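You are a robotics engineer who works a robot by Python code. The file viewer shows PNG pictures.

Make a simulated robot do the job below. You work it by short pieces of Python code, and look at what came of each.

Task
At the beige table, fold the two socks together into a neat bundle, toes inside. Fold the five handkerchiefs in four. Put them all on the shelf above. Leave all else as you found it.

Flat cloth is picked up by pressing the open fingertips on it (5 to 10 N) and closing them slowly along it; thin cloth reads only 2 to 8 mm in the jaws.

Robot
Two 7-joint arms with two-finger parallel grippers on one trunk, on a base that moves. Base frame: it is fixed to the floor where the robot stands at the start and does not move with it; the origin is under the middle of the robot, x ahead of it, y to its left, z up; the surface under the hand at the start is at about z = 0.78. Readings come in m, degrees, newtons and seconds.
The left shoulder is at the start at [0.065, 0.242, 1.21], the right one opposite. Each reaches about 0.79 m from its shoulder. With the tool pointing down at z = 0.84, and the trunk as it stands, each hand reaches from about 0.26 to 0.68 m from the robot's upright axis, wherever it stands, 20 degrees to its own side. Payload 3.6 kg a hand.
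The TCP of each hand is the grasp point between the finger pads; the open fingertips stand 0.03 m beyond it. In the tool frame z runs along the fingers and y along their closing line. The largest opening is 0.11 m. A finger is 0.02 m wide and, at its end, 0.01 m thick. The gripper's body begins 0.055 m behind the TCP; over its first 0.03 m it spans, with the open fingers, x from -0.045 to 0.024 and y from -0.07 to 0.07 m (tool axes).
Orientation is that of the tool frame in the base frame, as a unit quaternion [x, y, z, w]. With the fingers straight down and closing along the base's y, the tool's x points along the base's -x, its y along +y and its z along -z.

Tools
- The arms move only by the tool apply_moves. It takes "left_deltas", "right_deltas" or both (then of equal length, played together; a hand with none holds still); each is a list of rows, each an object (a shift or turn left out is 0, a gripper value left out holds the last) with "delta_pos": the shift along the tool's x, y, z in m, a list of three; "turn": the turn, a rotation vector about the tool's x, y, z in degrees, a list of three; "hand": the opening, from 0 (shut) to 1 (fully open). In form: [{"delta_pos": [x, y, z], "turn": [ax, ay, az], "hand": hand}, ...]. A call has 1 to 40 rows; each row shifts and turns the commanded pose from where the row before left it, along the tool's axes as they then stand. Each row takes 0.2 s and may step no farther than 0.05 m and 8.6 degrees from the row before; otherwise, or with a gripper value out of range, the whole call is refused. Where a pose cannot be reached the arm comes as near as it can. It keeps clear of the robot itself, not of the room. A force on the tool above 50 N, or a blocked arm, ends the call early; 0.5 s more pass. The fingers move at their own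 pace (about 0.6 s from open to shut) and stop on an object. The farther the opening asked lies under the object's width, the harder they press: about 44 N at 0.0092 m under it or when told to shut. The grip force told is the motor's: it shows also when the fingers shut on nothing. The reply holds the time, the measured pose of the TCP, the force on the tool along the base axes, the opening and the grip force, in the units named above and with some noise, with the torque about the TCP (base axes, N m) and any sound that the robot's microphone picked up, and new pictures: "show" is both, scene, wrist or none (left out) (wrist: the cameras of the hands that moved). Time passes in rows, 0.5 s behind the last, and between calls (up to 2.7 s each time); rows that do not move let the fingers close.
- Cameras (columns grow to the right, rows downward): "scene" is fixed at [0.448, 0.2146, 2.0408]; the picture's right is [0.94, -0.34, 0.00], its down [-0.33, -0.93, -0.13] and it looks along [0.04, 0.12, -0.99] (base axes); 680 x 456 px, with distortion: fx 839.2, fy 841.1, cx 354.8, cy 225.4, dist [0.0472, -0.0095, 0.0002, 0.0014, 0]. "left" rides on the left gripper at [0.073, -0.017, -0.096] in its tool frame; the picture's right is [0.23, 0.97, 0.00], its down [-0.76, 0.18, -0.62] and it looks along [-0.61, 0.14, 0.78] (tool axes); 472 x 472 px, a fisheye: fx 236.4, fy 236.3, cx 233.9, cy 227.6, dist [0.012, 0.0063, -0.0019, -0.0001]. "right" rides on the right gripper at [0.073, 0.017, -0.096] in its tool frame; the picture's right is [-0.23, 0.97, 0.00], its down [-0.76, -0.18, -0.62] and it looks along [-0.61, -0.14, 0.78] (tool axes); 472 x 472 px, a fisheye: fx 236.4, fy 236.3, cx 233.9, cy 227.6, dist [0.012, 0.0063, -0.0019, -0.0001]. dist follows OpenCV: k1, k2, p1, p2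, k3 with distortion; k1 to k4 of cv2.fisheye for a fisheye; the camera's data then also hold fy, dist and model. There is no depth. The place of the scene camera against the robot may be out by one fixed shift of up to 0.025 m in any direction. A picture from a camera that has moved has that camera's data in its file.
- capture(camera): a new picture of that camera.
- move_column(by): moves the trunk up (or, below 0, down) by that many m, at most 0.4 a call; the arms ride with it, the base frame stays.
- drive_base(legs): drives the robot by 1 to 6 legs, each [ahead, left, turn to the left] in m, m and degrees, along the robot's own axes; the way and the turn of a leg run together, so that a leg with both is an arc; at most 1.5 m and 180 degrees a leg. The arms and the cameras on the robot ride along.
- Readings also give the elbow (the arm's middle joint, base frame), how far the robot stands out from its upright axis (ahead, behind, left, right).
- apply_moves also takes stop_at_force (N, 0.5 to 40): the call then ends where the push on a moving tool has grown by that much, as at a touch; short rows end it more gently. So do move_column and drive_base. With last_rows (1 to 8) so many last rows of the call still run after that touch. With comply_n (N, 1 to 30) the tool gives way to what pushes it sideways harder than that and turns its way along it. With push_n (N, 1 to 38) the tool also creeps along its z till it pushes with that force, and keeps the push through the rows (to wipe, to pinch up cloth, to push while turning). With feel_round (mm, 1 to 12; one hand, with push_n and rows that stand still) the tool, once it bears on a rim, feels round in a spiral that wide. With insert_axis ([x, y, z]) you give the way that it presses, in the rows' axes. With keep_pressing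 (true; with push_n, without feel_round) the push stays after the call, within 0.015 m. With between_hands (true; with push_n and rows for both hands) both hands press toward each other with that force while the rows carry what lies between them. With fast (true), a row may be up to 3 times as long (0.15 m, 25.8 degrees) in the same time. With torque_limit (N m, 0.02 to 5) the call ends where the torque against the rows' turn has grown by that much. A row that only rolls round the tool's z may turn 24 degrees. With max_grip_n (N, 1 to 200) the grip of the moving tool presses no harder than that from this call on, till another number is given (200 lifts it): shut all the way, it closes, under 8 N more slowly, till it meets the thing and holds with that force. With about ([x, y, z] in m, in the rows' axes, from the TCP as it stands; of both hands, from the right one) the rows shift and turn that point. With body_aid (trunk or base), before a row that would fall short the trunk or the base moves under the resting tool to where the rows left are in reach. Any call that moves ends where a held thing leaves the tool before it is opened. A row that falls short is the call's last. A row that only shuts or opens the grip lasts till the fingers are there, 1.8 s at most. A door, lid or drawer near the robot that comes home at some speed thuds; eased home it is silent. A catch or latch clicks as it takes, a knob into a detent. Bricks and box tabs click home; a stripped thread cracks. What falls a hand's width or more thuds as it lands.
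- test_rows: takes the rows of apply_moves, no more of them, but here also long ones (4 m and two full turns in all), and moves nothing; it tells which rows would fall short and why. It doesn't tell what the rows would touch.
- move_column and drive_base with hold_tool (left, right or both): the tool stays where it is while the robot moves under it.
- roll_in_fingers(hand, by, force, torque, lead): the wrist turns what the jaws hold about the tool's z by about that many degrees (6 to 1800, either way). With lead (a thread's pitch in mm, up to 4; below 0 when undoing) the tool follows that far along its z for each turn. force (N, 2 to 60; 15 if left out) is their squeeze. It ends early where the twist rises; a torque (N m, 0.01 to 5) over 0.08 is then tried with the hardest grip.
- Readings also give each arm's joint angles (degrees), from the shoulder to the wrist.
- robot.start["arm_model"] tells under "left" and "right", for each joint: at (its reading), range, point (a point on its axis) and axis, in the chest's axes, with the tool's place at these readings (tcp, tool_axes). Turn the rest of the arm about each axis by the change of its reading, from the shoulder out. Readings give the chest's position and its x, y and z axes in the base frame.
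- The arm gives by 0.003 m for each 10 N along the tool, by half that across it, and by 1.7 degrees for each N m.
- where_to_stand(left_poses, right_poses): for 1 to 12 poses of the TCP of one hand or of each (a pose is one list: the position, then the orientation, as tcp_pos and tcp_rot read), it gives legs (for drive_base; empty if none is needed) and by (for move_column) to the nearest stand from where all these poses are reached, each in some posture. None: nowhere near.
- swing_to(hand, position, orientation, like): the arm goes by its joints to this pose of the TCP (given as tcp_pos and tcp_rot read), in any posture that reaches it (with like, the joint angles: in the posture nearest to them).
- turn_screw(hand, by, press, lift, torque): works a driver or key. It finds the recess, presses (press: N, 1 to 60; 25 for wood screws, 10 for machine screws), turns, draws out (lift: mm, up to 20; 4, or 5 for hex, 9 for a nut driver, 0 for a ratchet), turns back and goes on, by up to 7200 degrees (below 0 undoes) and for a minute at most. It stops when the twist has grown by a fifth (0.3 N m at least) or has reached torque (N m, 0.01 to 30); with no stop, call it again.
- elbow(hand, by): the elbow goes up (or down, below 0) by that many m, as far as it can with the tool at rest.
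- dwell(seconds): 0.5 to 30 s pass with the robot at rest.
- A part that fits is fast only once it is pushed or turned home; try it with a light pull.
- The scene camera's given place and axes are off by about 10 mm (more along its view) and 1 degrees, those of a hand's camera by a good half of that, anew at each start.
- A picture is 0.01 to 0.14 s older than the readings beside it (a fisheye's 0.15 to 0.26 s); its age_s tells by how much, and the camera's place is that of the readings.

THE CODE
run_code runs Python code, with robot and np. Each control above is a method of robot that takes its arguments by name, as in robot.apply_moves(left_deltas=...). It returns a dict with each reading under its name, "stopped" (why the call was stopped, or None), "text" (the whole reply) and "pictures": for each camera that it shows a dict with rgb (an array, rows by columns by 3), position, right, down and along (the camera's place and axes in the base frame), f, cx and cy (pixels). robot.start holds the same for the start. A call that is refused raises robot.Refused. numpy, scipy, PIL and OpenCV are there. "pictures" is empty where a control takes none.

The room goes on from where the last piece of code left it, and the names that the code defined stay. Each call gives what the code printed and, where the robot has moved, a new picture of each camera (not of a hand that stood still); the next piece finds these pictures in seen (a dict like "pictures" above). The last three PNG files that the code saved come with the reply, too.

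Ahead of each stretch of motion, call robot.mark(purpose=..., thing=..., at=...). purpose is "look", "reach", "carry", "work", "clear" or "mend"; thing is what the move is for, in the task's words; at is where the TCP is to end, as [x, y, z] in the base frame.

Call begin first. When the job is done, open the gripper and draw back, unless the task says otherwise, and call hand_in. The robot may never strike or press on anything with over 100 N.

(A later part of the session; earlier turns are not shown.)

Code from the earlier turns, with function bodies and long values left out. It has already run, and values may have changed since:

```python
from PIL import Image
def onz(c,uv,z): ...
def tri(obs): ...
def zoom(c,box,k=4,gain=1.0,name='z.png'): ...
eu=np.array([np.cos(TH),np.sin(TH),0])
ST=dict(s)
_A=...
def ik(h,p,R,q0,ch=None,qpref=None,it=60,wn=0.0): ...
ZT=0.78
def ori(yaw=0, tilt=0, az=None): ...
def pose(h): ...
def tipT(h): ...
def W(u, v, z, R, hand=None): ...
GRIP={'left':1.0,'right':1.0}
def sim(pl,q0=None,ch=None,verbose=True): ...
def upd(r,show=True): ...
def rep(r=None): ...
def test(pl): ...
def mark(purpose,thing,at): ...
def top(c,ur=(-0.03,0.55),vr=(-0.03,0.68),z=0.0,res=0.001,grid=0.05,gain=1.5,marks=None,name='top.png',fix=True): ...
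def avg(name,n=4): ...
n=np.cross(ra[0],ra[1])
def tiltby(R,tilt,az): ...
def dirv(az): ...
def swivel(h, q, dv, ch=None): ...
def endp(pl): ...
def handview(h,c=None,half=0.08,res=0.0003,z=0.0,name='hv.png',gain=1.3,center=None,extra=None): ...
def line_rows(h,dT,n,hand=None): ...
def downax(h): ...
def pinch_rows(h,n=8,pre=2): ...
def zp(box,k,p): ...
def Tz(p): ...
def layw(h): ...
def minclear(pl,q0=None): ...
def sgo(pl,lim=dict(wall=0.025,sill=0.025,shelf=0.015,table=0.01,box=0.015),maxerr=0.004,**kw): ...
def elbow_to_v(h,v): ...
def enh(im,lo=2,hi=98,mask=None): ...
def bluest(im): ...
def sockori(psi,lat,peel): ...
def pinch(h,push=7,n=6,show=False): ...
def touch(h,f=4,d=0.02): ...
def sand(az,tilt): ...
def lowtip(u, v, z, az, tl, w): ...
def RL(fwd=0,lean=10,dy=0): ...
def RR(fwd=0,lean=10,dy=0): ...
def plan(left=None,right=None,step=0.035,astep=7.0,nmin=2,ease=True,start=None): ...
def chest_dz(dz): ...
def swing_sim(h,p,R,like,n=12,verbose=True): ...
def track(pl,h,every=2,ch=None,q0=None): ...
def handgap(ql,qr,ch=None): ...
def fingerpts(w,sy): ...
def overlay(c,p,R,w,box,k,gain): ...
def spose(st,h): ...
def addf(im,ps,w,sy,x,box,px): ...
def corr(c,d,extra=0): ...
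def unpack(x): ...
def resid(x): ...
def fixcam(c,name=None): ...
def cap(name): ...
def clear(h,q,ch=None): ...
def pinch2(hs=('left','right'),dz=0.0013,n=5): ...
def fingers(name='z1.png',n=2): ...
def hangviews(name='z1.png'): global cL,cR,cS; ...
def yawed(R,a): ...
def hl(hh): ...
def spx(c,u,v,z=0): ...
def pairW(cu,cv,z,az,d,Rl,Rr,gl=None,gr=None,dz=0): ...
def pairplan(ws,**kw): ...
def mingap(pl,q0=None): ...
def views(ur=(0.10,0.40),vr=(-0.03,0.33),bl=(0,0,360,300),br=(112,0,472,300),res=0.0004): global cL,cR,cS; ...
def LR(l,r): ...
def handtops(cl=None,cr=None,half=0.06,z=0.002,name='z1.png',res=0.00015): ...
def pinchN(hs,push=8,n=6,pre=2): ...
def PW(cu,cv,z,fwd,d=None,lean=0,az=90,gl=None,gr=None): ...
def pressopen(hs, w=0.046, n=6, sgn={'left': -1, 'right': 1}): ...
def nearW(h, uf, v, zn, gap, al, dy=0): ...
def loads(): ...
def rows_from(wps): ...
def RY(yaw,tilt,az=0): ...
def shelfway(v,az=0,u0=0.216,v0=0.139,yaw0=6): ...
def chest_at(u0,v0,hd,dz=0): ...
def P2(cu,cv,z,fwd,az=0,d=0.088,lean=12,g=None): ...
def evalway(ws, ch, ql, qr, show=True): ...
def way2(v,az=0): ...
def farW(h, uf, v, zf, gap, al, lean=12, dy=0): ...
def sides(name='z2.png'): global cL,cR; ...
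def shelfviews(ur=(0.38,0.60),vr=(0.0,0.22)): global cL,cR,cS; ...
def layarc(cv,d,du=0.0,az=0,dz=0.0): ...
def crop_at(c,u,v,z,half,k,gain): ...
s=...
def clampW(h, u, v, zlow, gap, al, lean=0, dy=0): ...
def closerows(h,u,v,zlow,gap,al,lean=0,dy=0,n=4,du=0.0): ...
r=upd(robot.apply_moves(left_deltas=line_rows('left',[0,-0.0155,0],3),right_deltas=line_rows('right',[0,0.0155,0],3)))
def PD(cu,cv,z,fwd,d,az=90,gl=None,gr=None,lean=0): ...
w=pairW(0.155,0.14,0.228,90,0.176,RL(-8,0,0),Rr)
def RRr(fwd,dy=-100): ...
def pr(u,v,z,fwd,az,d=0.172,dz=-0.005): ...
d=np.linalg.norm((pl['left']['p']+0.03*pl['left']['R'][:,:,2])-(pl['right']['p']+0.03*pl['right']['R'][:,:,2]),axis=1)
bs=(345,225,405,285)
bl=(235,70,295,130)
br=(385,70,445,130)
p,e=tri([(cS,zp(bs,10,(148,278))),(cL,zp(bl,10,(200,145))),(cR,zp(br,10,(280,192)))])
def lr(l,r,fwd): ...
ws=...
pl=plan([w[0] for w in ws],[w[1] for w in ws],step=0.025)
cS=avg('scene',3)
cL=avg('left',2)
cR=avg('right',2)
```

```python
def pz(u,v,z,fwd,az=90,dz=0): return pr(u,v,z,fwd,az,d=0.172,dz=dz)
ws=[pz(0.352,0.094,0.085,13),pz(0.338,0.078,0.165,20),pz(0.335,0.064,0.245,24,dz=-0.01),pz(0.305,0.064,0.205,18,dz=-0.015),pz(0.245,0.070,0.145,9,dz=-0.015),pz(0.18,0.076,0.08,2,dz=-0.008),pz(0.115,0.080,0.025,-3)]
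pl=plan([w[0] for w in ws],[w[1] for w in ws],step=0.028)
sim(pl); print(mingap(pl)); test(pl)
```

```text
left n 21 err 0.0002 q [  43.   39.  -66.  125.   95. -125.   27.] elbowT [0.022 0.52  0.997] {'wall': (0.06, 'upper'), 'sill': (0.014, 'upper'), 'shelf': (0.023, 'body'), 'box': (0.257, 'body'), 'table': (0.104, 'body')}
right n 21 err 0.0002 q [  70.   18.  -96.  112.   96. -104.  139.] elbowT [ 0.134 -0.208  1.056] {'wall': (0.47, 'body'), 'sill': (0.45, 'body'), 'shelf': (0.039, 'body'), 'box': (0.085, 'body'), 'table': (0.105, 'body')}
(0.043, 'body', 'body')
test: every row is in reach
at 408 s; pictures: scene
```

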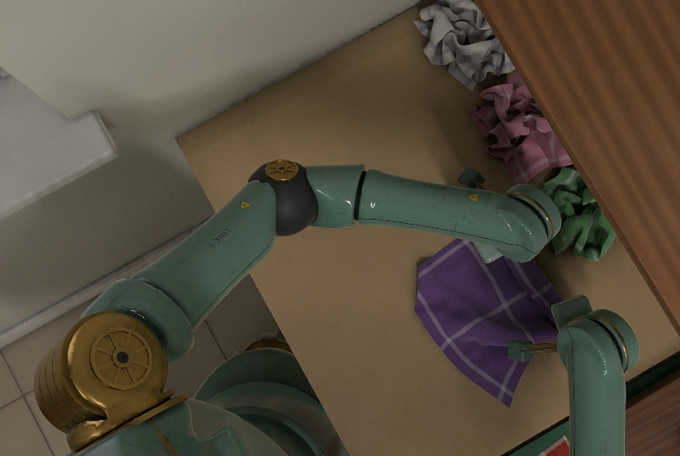

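```python
ws=[pz(0.352,0.094,0.085,14),pz(0.341,0.078,0.165,22),pz(0.340,0.062,0.245,27,dz=-0.01),pz(0.31,0.060,0.205,20,dz=-0.015),pz(0.25,0.064,0.145,9,dz=-0.015),pz(0.188,0.068,0.08,0,dz=-0.008),pz(0.128,0.070,0.025,-7)]
pl=plan([w[0] for w in ws],[w[1] for w in ws],step=0.028)
sim(pl); print(mingap(pl))
mark('mend','purple handkerchief',ws[-1][1][0])
sgo(pl)
for _ in range(2): cap('scene')
cS=avg('scene',3); cL=avg('left',2); cR=avg('right',2)
top(cS,(0.05,0.45),(-0.03,0.45),res=0.0005,grid=0.02,fix=False)
Image.fromarray(np.hstack([zoom(cR,(0,0,472,330),2,1.6,None),zoom(cL,(0,0,472,330),2,1.8,None)])).save('z1.png')
```

```text
left n 21 err 0.0001 q [  46.   36.  -66.  119.  101. -126.   26.] elbowT [0.038 0.506 0.998] {'wall': (0.074, 'upper'), 'sill': (0.036, 'upper'), 'shelf': (0.024, 'body'), 'box': (0.247, 'body'), 'table': (0.099, 'body')}
right n 21 err 0.0001 q [  70.   19.  -94.  108.  101. -104.  133.] elbowT [ 0.133 -0.217  1.058] {'wall': (0.47, 'body'), 'sill': (0.467, 'body'), 'shelf': (0.04, 'body'), 'box': (0.085, 'body'), 'table': (0.101, 'body')}
(0.043, 'body', 'body')
  | left joints allow a turn about the tool's z of: [210.0, -150.0]
  | right joints allow a turn about the tool's z of: [40.0, -310.0]
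  | stops so far: 1
left tip [0.1284 0.2423 0.025 ] w 0.0015 F [0.3, 0.1, -0.1] elbowT [0.038 0.506 0.997] q [46, 36, -66, 119, 101, -126, 27]
right tip [0.1276 0.0701 0.0259] w 0.0018 F [0.4, -0.3, 0.4] elbowT [ 0.134 -0.218  1.061] q [71, 20, -94, 108, 101, -103, 132]
at 412 s; pictures: scene, right, left, top.png, z1.png
```

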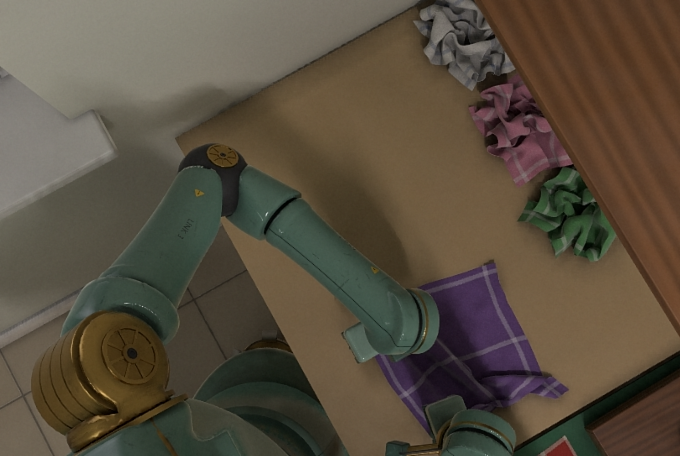

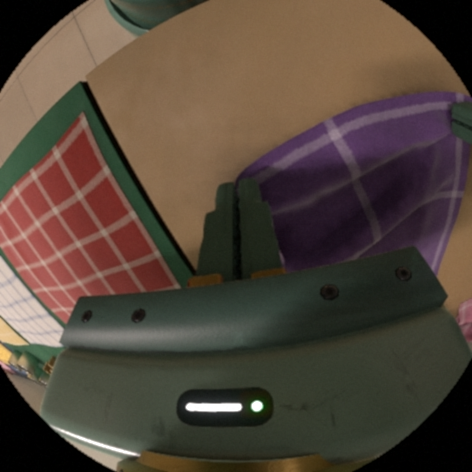

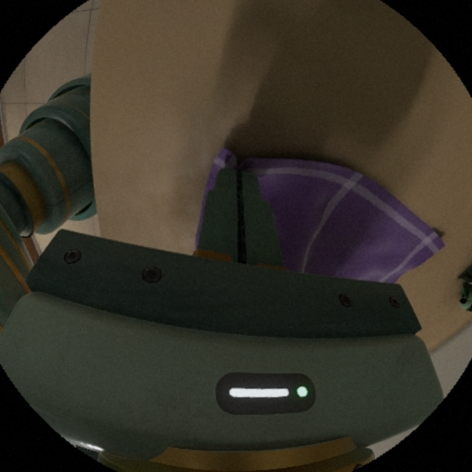

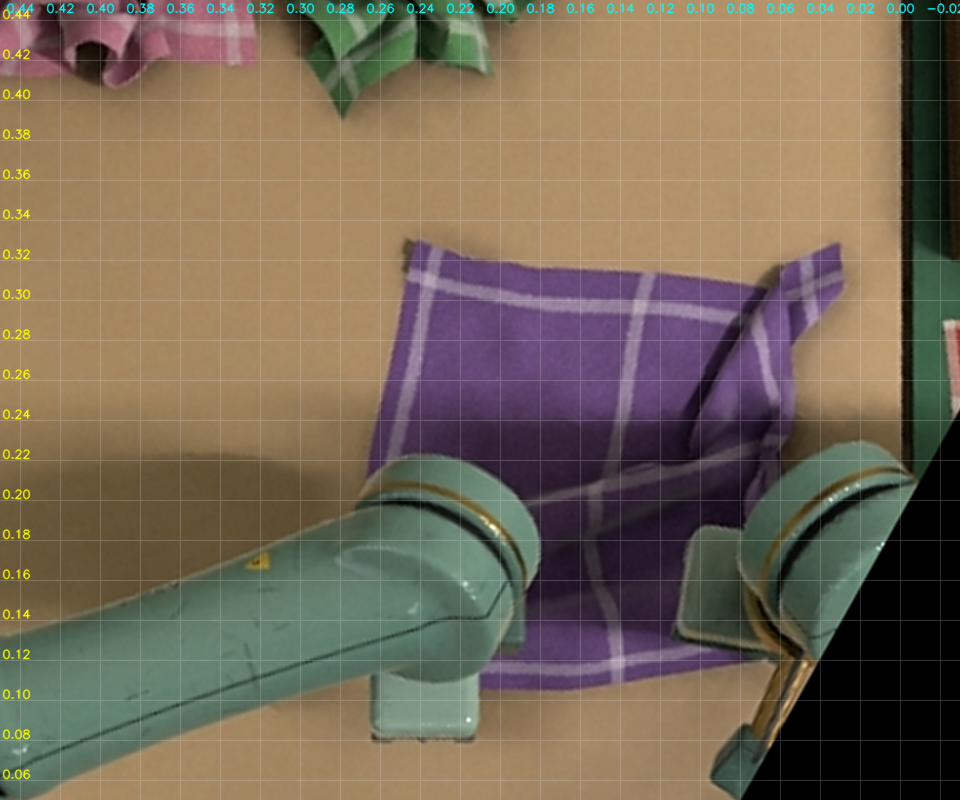

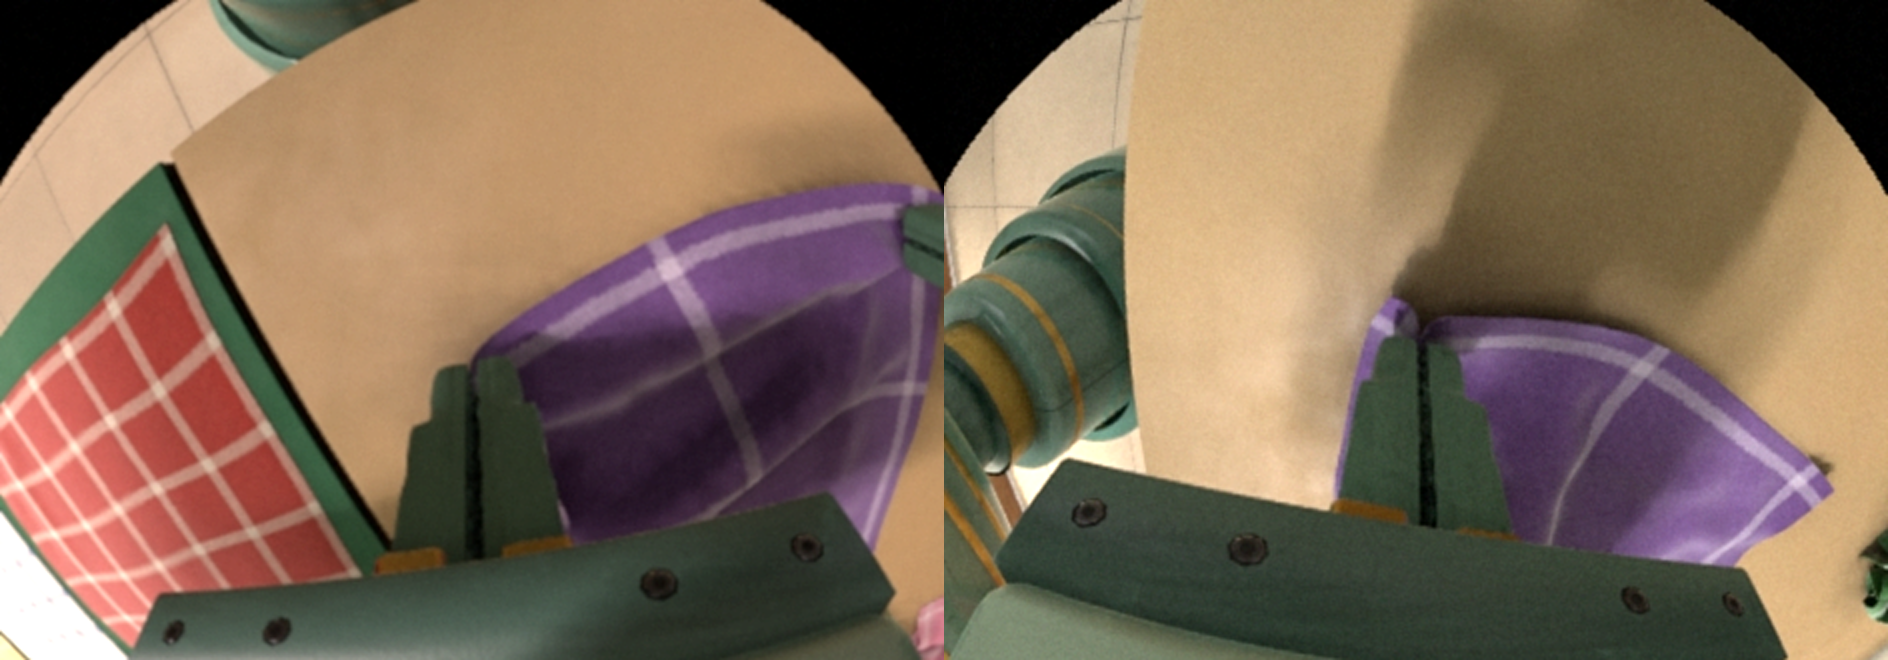

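```python
cS=avg('scene',8)
top(cS,(0.16,0.36),(-0.02,0.16),res=0.0002,grid=0.02,gain=2.2,fix=False);
```

```text
at 412 s; pictures: top.png
```

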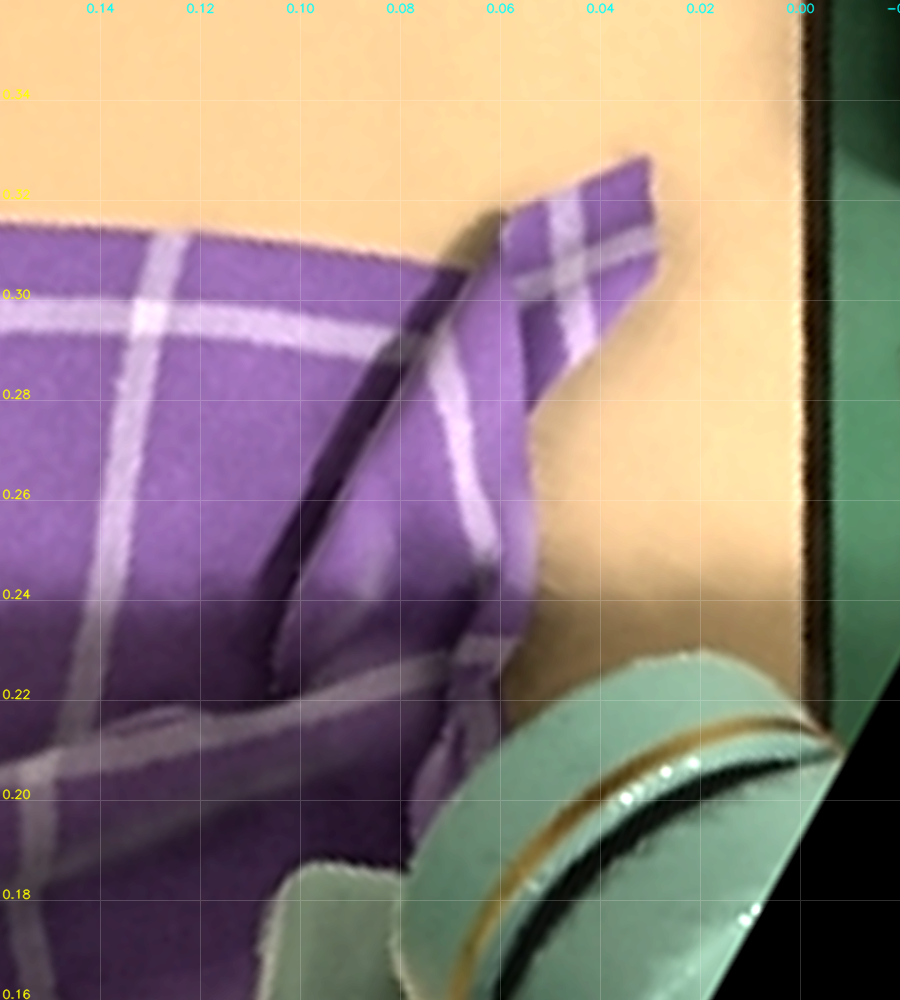

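```python
print(_A['left']['rng'].tolist())
for u,z,t in [(-0.015,0.16,-30),(-0.015,0.16,-40),(-0.015,0.24,-35),(-0.015,0.24,-45),(0.02,0.25,-35),(-0.01,0.12,-30)]:
    out=[]
    for h,v,Rf in (('left',0.26,RL),('right',0.04,RR)):
        p,R,_=W(u,v,z,Rf(t,0,0))
        q0=np.array(ST[h+'_joint angles'],float)
        if h=='right': q0[6]-=100
        q,e,ea,pts=ik(h,p,R,q0,it=200); c,el=clear(h,q)
        out.append((h,round(e,4),round(ea,1),q.round(0).tolist(),el.round(3).tolist(),c['wall'][0],c['sill'][0]))
    print(u,z,t); [print('  ',o) for o in out]
print({k:v for k,v in ST.items() if 'stands' in k or 'chest' in k})
```

```text
[[-66.0, 170.0], [-23.0, 147.0], [-147.0, 147.0], [2.0, 144.0], [-164.0, 164.0], [-164.0, 164.0], [-172.0, 172.0]]
-0.015 0.16 -30
   ('left', np.float64(0.0), np.float64(0.0), [65.0, 45.0, -73.0, 141.0, 145.0, -126.0, 51.0], [0.07, 0.543, 1.076], 0.037, 0.055)
   ('right', np.float64(0.0), np.float64(0.0), [82.0, 25.0, -91.0, 131.0, 135.0, -102.0, 48.0], [0.149, -0.244, 1.121], 0.557, 0.493)
-0.015 0.16 -40
   ('left', np.float64(0.0), np.float64(0.0), [64.0, 44.0, -75.0, 134.0, 152.0, -126.0, 46.0], [0.07, 0.542, 1.073], 0.038, 0.054)
   ('right', np.float64(0.0001), np.float64(0.0), [80.0, 26.0, -92.0, 125.0, 143.0, -103.0, 40.0], [0.144, -0.249, 1.111], 0.557, 0.495)
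-0.015 0.24 -35
   ('left', np.float64(0.0001), np.float64(0.0), [83.0, 45.0, -75.0, 140.0, 163.0, -120.0, 49.0], [0.098, 0.544, 1.148], 0.036, 0.107)
   ('right', np.float64(0.0), np.float64(0.0), [93.0, 25.0, -86.0, 130.0, 154.0, -103.0, 47.0], [0.159, -0.245, 1.178], 0.557, 0.504)
-0.015 0.24 -45
   ('left', np.float64(0.0065), np.float64(2.0), [104.0, 45.0, -102.0, 134.0, 163.0, -103.0, 25.0], [0.103, 0.544, 1.22], 0.036, 0.153)
   ('right', np.float64(0.0), np.float64(0.0), [90.0, 26.0, -87.0, 125.0, 161.0, -104.0, 41.0], [0.155, -0.249, 1.161], 0.557, 0.505)
0.02 0.25 -35
   ('left', np.float64(0.001), np.float64(0.3), [101.0, 46.0, -92.0, 133.0, 163.0, -111.0, 33.0], [0.102, 0.546, 1.214], 0.034, 0.149)
   ('right', np.float64(0.0), np.float64(0.0), [96.0, 26.0, -86.0, 124.0, 159.0, -107.0, 43.0], [0.158, -0.249, 1.192], 0.557, 0.511)
-0.01 0.12 -30
   ('left', np.float64(0.0), np.float64(0.0), [57.0, 45.0, -74.0, 137.0, 137.0, -127.0, 47.0], [0.053, 0.543, 1.05], 0.037, 0.031)
   ('right', np.float64(0.0001), np.float64(0.0), [77.0, 25.0, -94.0, 128.0, 129.0, -103.0, 44.0], [0.138, -0.247, 1.093], 0.557, 0.493)
{'stands out': [0.42, 0.32, 0.48, 0.37], 'chest position': [0.2364, 0.0195, 1.2026], 'chest axes': [[0.9764, 0.1696, -0.134], [-0.1712, 0.9852, -0.0001], [0.132, 0.023, 0.991]]}
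at 412 s; pictures: none, as the robot has not moved
```

```python
wl=[W(0.124,0.243,0.0008,RL(0,0,0))]
wr=[W(0.124,0.071,0.010,tiltby(RR(0,0,-100),-3,0))]
pl=plan(wl,wr,step=0.008,nmin=4)
mark('clear','purple handkerchief',wl[-1][0])
sgo(pl,quiet=True); print(ST['left_force'],tipT('left'))
n=5;w=0.034
R=pose('left')[1]; s=np.sign(R[:,1]@eu); d=-(w+0.001)/2/n
r=upd(robot.apply_moves(left_deltas=[{'delta_pos':[0,float(s*d),0],'hand':float(w/0.11*(i+1)/n)} for i in range(n)],
   right_deltas=[{'delta_pos':[0,0,-0.002 if i<3 else -0.008],'hand':float(0.04/0.11*(i+1)/n)} for i in range(n)]))
GRIP['left']=w/0.11; GRIP['right']=0.04/0.11
rep(r)
cL=avg('left',2); cR=avg('right',2)
Image.fromarray(np.hstack([zoom(cR,(0,0,472,330),2,1.6,None),zoom(cL,(0,0,472,330),2,1.8,None)])).save('z1.png')
```

```text
left n 5 err 0.0001 q [  39.   37.  -65.  122.   86. -122.   23.] elbowT [0.011 0.508 0.979] {'wall': (0.072, 'upper'), 'sill': (0.016, 'upper'), 'shelf': (0.213, 'fore'), 'box': (0.249, 'body'), 'table': (0.083, 'body')}
right n 5 err 0.0002 q [  69.   19.  -96.  110.   94. -102.  135.] elbowT [ 0.128 -0.216  1.05 ] {'wall': (0.5, 'body'), 'sill': (0.463, 'body'), 'shelf': (0.211, 'fore'), 'box': (0.156, 'body'), 'table': (0.09, 'body')}
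Traceback (most recent call last):
  File "code199", line 5, in <module>
    sgo(pl,quiet=True); print(ST['left_force'],tipT('left'))
    ~~~^^^^^^^^^^^^^^^
  File "code29", line 16, in sgo
    sim(pl); raise RuntimeError('not run: %s err %.4f'%(bad,err))
             ^^^^^^^^^^^^^^^^^^^^^^^^^^^^^^^^^^^^^^^^^^^^^^^^^^^^
RuntimeError: not run: {'sill': (0.016, 'upper', 'left')} err 0.0002
at 412 s; pictures: none, as the robot has not moved
```

```python
wl=[W(0.129,0.226,0.0008,RL(0,0,0))]
wr=[W(0.126,0.056,0.010,tiltby(RR(0,0,-100),-3,0))]
pl=plan(wl,wr,step=0.010,nmin=4)
sim(pl)
mark('clear','purple handkerchief',wl[-1][0])
sgo(pl,quiet=True); print(ST['left_force'],tipT('left'))
n=5;w=0.034
R=pose('left')[1]; s=np.sign(R[:,1]@eu); d=-(w+0.001)/2/n
r=upd(robot.apply_moves(left_deltas=[{'delta_pos':[0,float(s*d),0],'hand':float(w/0.11*(i+1)/n)} for i in range(n)],
   right_deltas=[{'delta_pos':[0,0,-0.002 if i<3 else -0.008],'hand':float(0.04/0.11*(i+1)/n)} for i in range(n)]))
GRIP['left']=w/0.11; GRIP['right']=0.04/0.11
rep(r)
cL=avg('left',2); cR=avg('right',2)
Image.fromarray(np.hstack([zoom(cR,(0,0,472,330),2,1.6,None),zoom(cL,(0,0,472,330),2,1.8,None)])).save('z1.png')
```

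```text
left n 5 err 0.0001 q [  40.   34.  -67.  120.   86. -123.   25.] elbowT [0.021 0.493 0.975] {'wall': (0.074, 'upper'), 'sill': (0.034, 'upper'), 'shelf': (0.213, 'fore'), 'box': (0.236, 'body'), 'table': (0.083, 'body')}
right n 5 err 0.0002 q [  69.   22.  -96.  111.   93. -102.  134.] elbowT [ 0.125 -0.23   1.051] {'wall': (0.502, 'body'), 'sill': (0.468, 'cam'), 'shelf': (0.211, 'fore'), 'box': (0.156, 'body'), 'table': (0.09, 'body')}
[-1.2, 1.3, 7.9] [0.12962299 0.22574646 0.78270012]
  | left joints allow a turn about the tool's z of: [200.0, -140.0]
  | right joints allow a turn about the tool's z of: [30.0, -310.0]
  | stops so far: 1
left tip [0.1125 0.2254 0.0019] w 0.0337 F [0.5, 0.2, 4.9] elbowT [0.016 0.499 0.975] q [40, 35, -68, 123, 86, -124, 28]
right tip [0.127  0.0556 0.0318] w 0.0404 F [0.2, -0.4, 0.1] elbowT [ 0.13  -0.232  1.063] q [71, 22, -95, 114, 98, -105, 136]
  | left joints allow a turn about the tool's z of: [200.0, -140.0]
  | right joints allow a turn about the tool's z of: [30.0, -310.0]
  | stops so far: 1
left tip [0.1125 0.2254 0.0019] w 0.0337 F [0.5, 0.2, 4.9] elbowT [0.016 0.499 0.975] q [40, 35, -68, 123, 86, -124, 28]
right tip [0.127  0.0556 0.0318] w 0.0404 F [0.2, -0.4, 0.1] elbowT [ 0.13  -0.232  1.063] q [71, 22, -95, 114, 98, -105, 136]
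at 415 s; pictures: scene, right, left, z1.png
```

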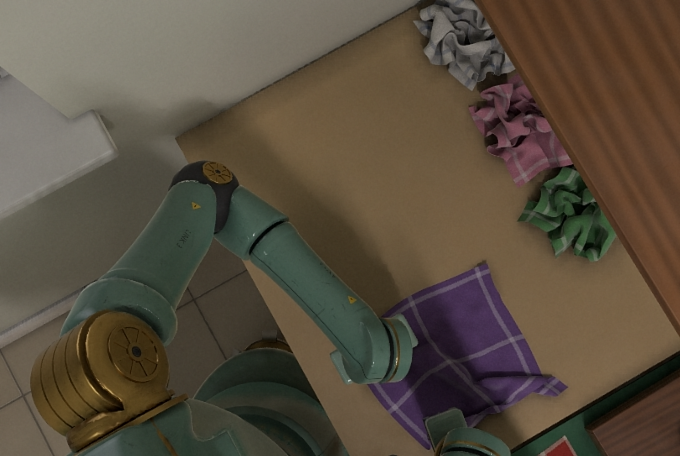

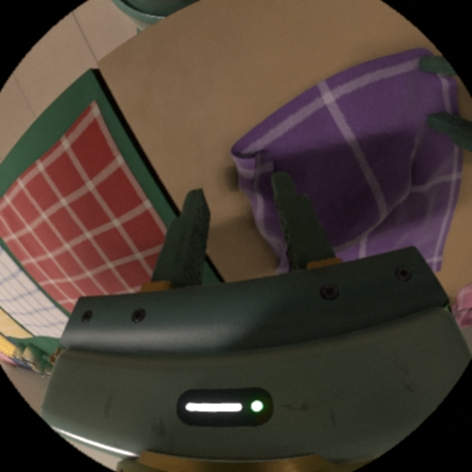

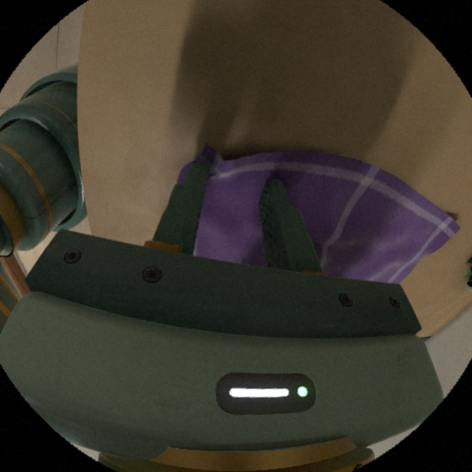

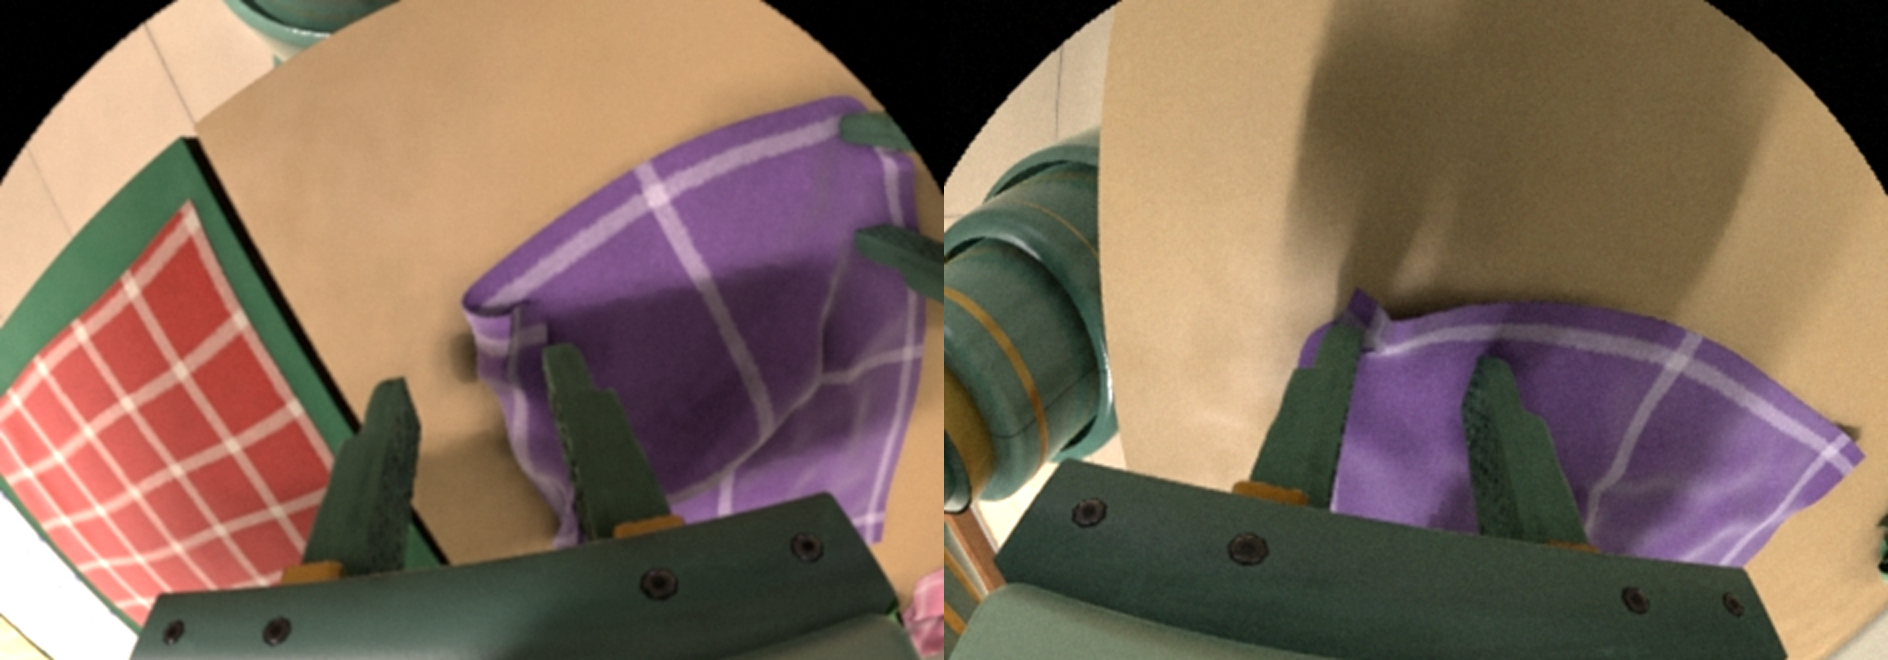

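```python
cS=avg('scene',4); cL=avg('left',4)
top(cL,(0.06,0.36),(0.15,0.30),z=0.002,res=0.0003,grid=0.02,gain=2.0,name='z1.png',fix=False)
top(cS,(0.05,0.38),(-0.02,0.32),res=0.0004,grid=0.02,gain=1.7,fix=False);
```

```text
at 415 s; pictures: z1.png, top.png
```

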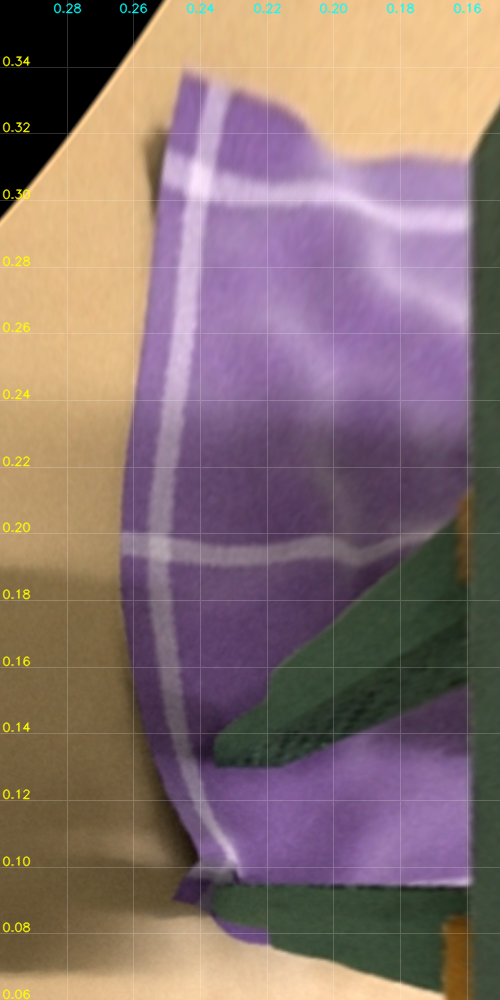

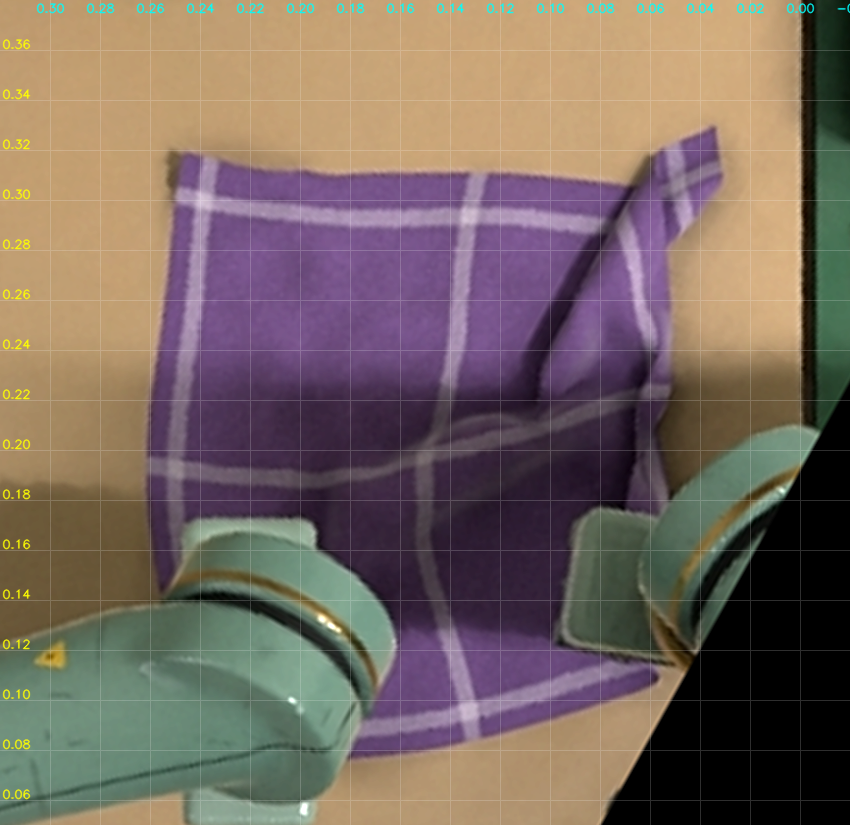

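```python
g=(0.040-0.0028)/0.11
wl=[W(0.116,0.226,0.02,ori(-92)),W(0.19,0.225,0.05,ori(-125),g),W(0.275,0.218,0.045,ori(-170),g),W(0.302,0.215,0.028,ori(-184),g)]
wr=[W(0.127,0.058,0.04,ori(-9)),W(0.118,0.09,0.05,ori(-3),g),W(0.098,0.175,0.042,ori(7),g),W(0.092,0.208,0.025,ori(10),g)]
pl=plan(wl,wr,step=0.035,astep=8.2)
sim(pl); print(mingap(pl))
mark('reach','purple handkerchief',wl[-1][0])
sgo(pl)
for _ in range(2): cap('scene')
cS=avg('scene',3); cL=avg('left',3); cR=avg('right',3)
handtops(half=0.06)
Image.fromarray(np.hstack([zoom(cR,(0,0,472,330),2,1.6,None),zoom(cL,(0,0,472,330),2,1.8,None)])).save('z2.png')
```

```text
left n 15 err 0.0000 q [  52.   17.  -52.   83.   88. -125.  -93.] elbowT [0.091 0.411 0.996] {'wall': (0.081, 'upper'), 'sill': (0.027, 'upper'), 'shelf': (0.111, 'fore'), 'box': (0.172, 'body'), 'table': (0.084, 'body')}
right n 15 err 0.0002 q [  68.   -6.  -97.   94.   95. -108.  127.] elbowT [ 0.129 -0.078  1.046] {'wall': (0.36, 'body'), 'sill': (0.316, 'body'), 'shelf': (0.206, 'fore'), 'box': (0.165, 'body'), 'table': (0.107, 'body')}
(0.019, 'body', 'body')
  | left joints allow a turn about the tool's z of: [70.0, -270.0]
  | right joints allow a turn about the tool's z of: [40.0, -300.0]
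  | stops so far: 1
left tip [0.302  0.2153 0.0255] w 0.0369 F [-0.3, 0.3, 0.2] elbowT [0.091 0.412 0.997] q [53, 17, -53, 83, 88, -124, -94]
right tip [0.0925 0.2084 0.0258] w 0.0374 F [0.3, -0.6, 0.3] elbowT [ 0.129 -0.078  1.047] q [68, -6, -98, 94, 95, -108, 127]
at 419 s; pictures: scene, right, left, z1.png, z2.png
```

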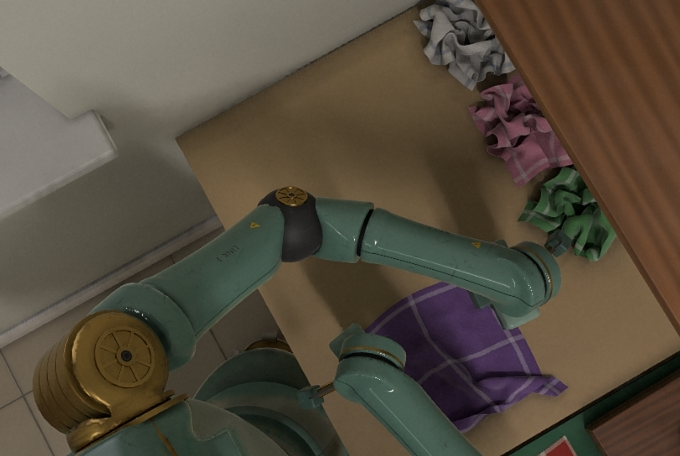

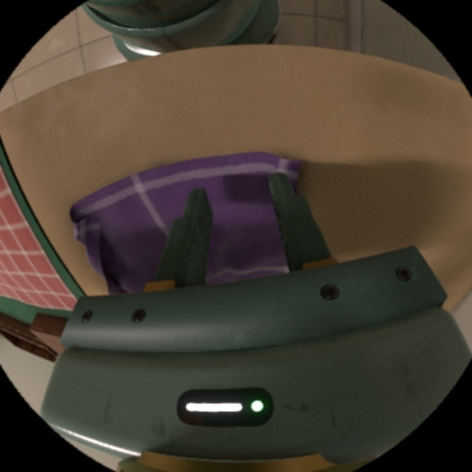

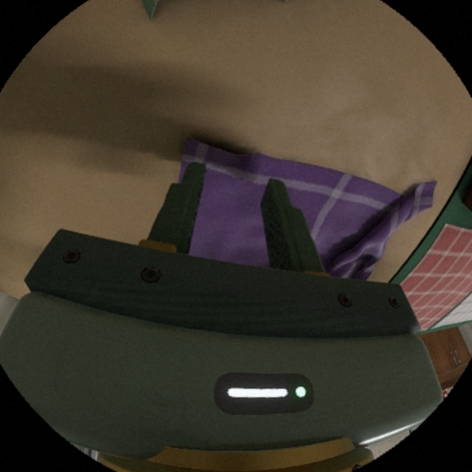

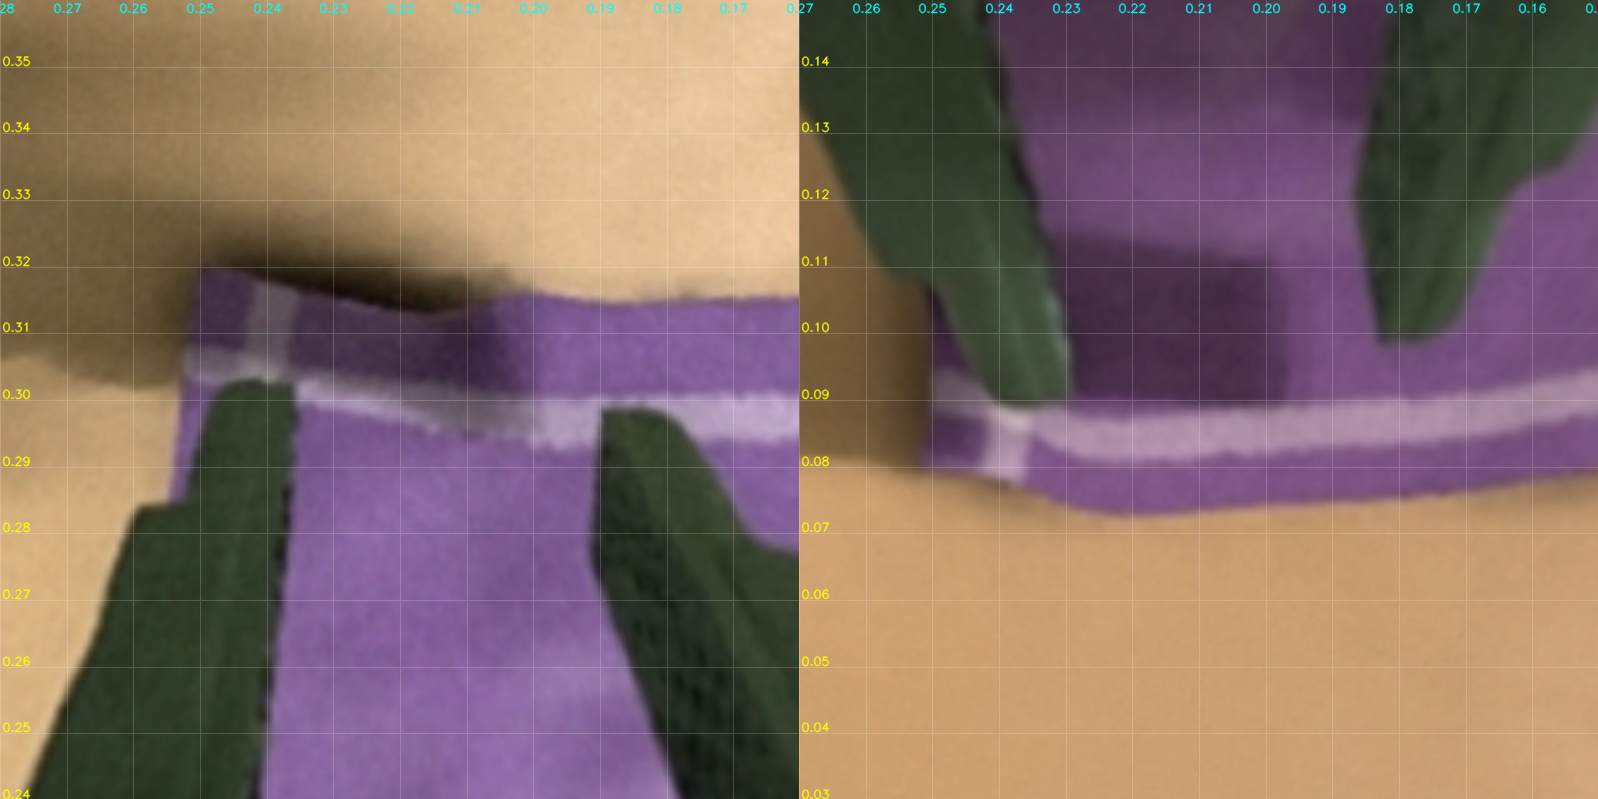

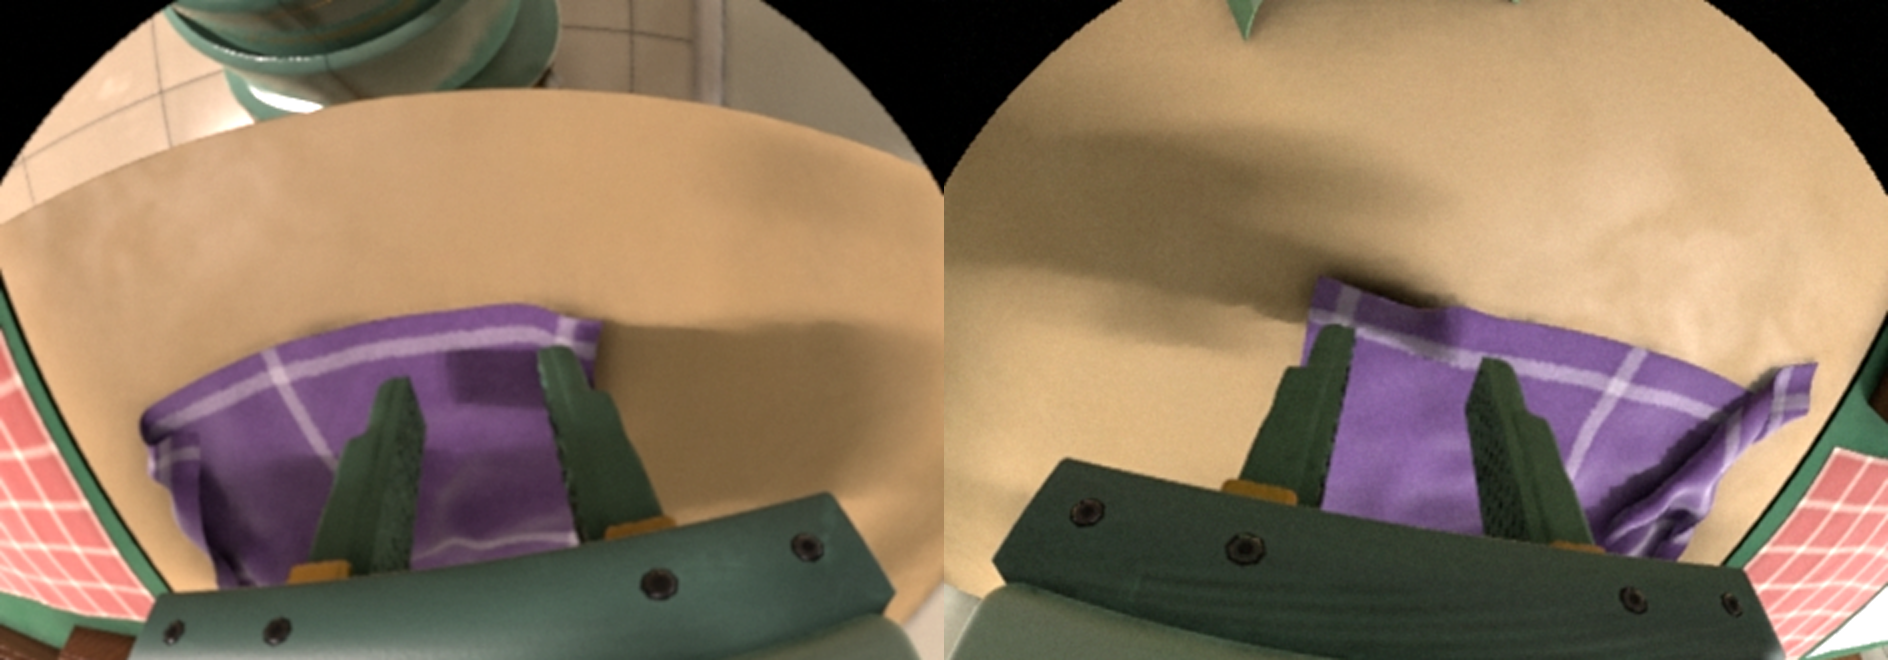

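```python
wl=[W(0.3065,0.2155,0.0035,ori(-184))]; wr=[W(0.0855,0.2135,0.003,ori(6))]
pl=plan(wl,wr,step=0.009,nmin=3)
mark('reach','purple handkerchief',wl[-1][0])
sgo(pl,quiet=True,lim=dict(wall=0.025,sill=0.02,shelf=0.015,table=0.01,box=0.015))
print(tipT('left'),tipT('right'),ST['left_force'],ST['right_force'])
pinchN(['left']); pinchN(['right'])
sides()
```

```text
[0.30581648 0.21516355 0.7832006 ] [0.08527335 0.21324835 0.78260012] [-0.1, 0.0, -0.2] [-0.1, -0.1, 0.5]
left pinch: w 0.0018 grip 38.7 tip [0.3064 0.2146 0.002 ] F [-0.2, 0.2, 7.9] None
took 3.2
right pinch: w 0.002 grip 19.0 tip [0.0848 0.2139 0.0006] F [0.6, 0.5, 8.1] None
took 7.8
at 431 s; pictures: scene, right, left, z2.png
```

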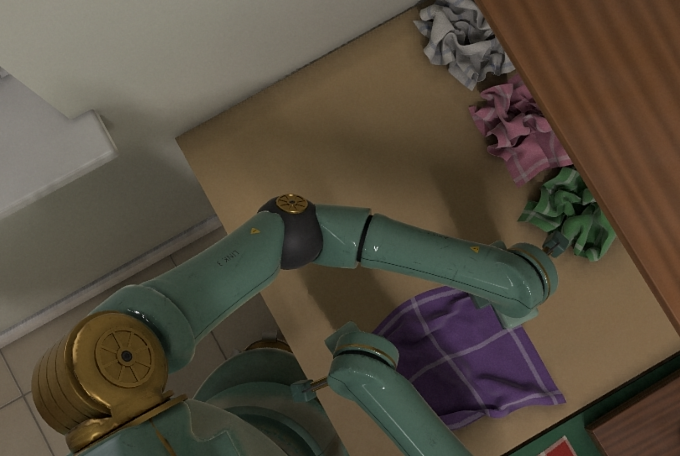

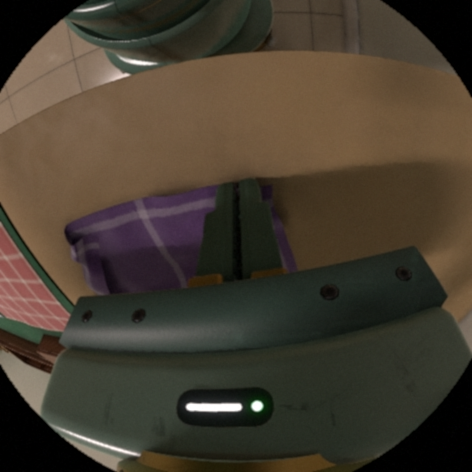

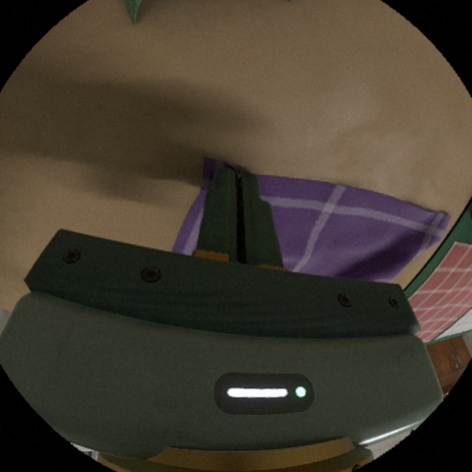

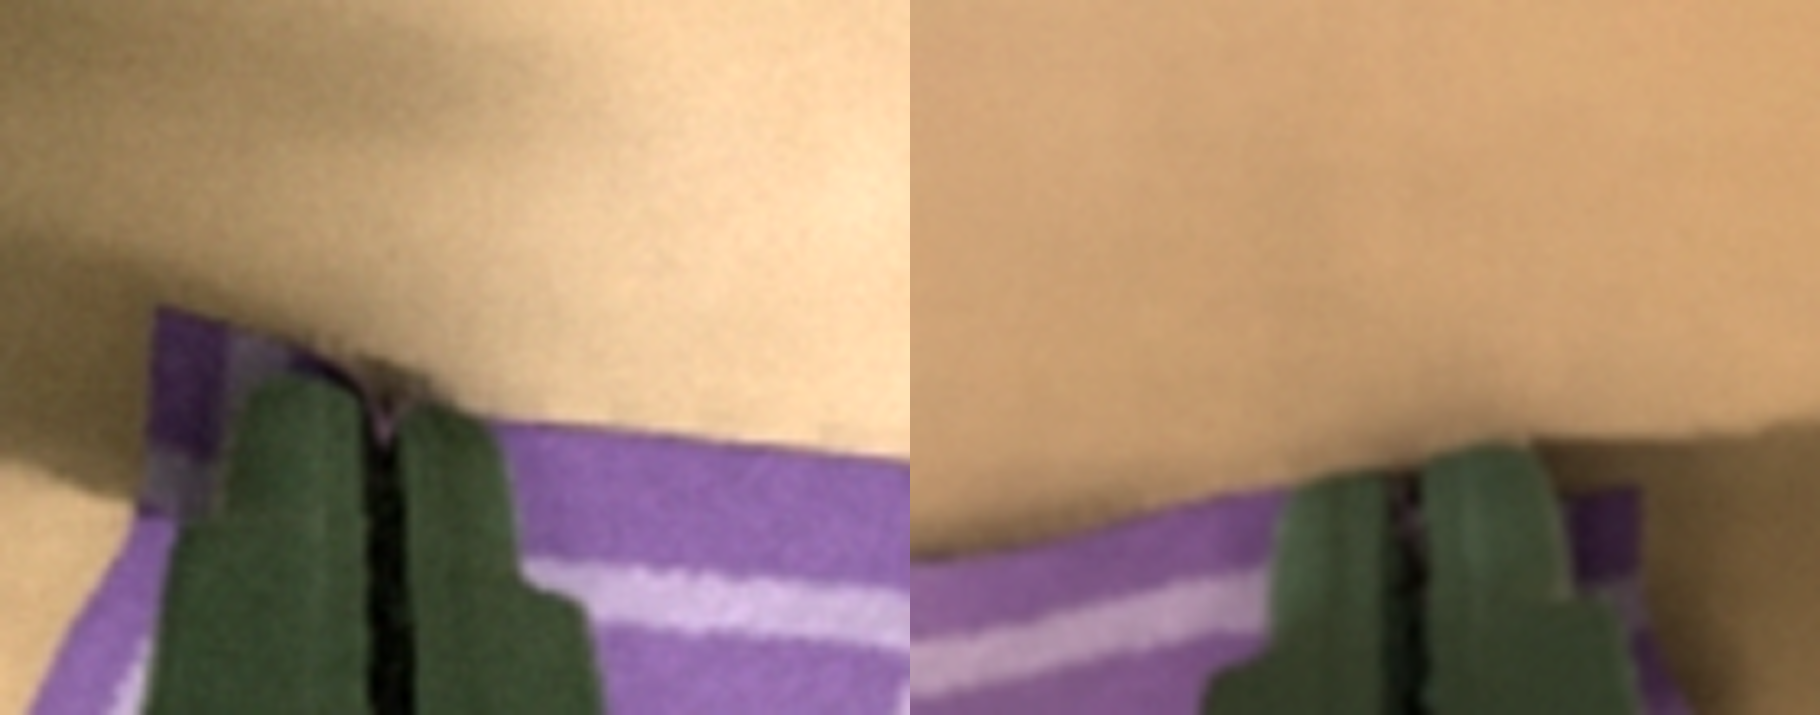

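```python
print(ST['right_width'],ST['right_grasp_force'],ST['left_grasp_force'])
d=0.219
ws=[PD(0.195,0.210,0.03,0,d,1),PD(0.19,0.185,0.10,0,d,10),PD(0.17,0.16,0.185,-4,d,32),PD(0.115,0.148,0.232,-15,d,62),PD(0.035,0.143,0.232,-31,d,86),PD(-0.035,0.142,0.205,-40,d,90)]
pl=pairplan(ws); sim(pl); print(mingap(pl)); test(pl)
track(pl,'left',every=3)
```

```text
0.002 19.0 38.9
left n 19 err 0.0000 q [  88.   44.  -92.  139.  152. -105.   37.] elbowT [0.102 0.541 1.16 ] {'wall': (0.039, 'upper'), 'sill': (0.117, 'upper'), 'shelf': (0.034, 'fore'), 'box': (0.163, 'body'), 'table': (0.084, 'body')}
right n 19 err 0.0000 q [  67.   24.  -72.  131.  155. -125.   64.] elbowT [ 0.124 -0.24   1.059] {'wall': (0.355, 'body'), 'sill': (0.312, 'body'), 'shelf': (0.173, 'fore'), 'box': (0.211, 'upper'), 'table': (0.082, 'body')}
(0.031, 'fore', 'fore')
test: left hand would fall short: row 15, 16, 17 (row 15: the arm would meet the other arm; short by 0.012 m and 3.0 degrees; the last pose is in reach with the trunk moved by -0.05 m; with body_aid the robot looks for a place from which the rows are in reach)
right hand would fall short: row 5, 6, 7, 8, 9, 10, 11, 12, 13, 14, 15 (row 5: the arm would meet the robot's body; short by 0.027 m and 5.0 degrees; the last pose is in reach with the trunk moved by 0.05 m; with body_aid the robot looks for a place from which the rows are in reach)
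0 [  51.   16.  -53.   79.   82. -119.  -99.] [0.087 0.405 0.991] 0.132 0.175 0.0
3 [  57.   17.  -54.   86.   97. -133.  -74.] [0.105 0.412 1.015] 0.135 0.168 0.0
6 [  72.   23.  -63.   96.  122. -141.  -38.] [0.136 0.442 1.084] 0.142 0.138 0.0
9 [  88.   30.  -76.  105.  140. -137.   -9.] [0.144 0.473 1.158] 0.159 0.107 0.0
12 [  97.   35.  -85.  115.  152. -130.   13.] [0.136 0.497 1.202] 0.168 0.083 0.0
15 [  98.   41.  -89.  126.  158. -118.   30.] [0.118 0.524 1.204] 0.154 0.056 0.0
18 [  90.   44.  -91.  138.  154. -107.   36.] [0.104 0.54  1.169] 0.123 0.04 0.0
at 431 s; pictures: scene
```

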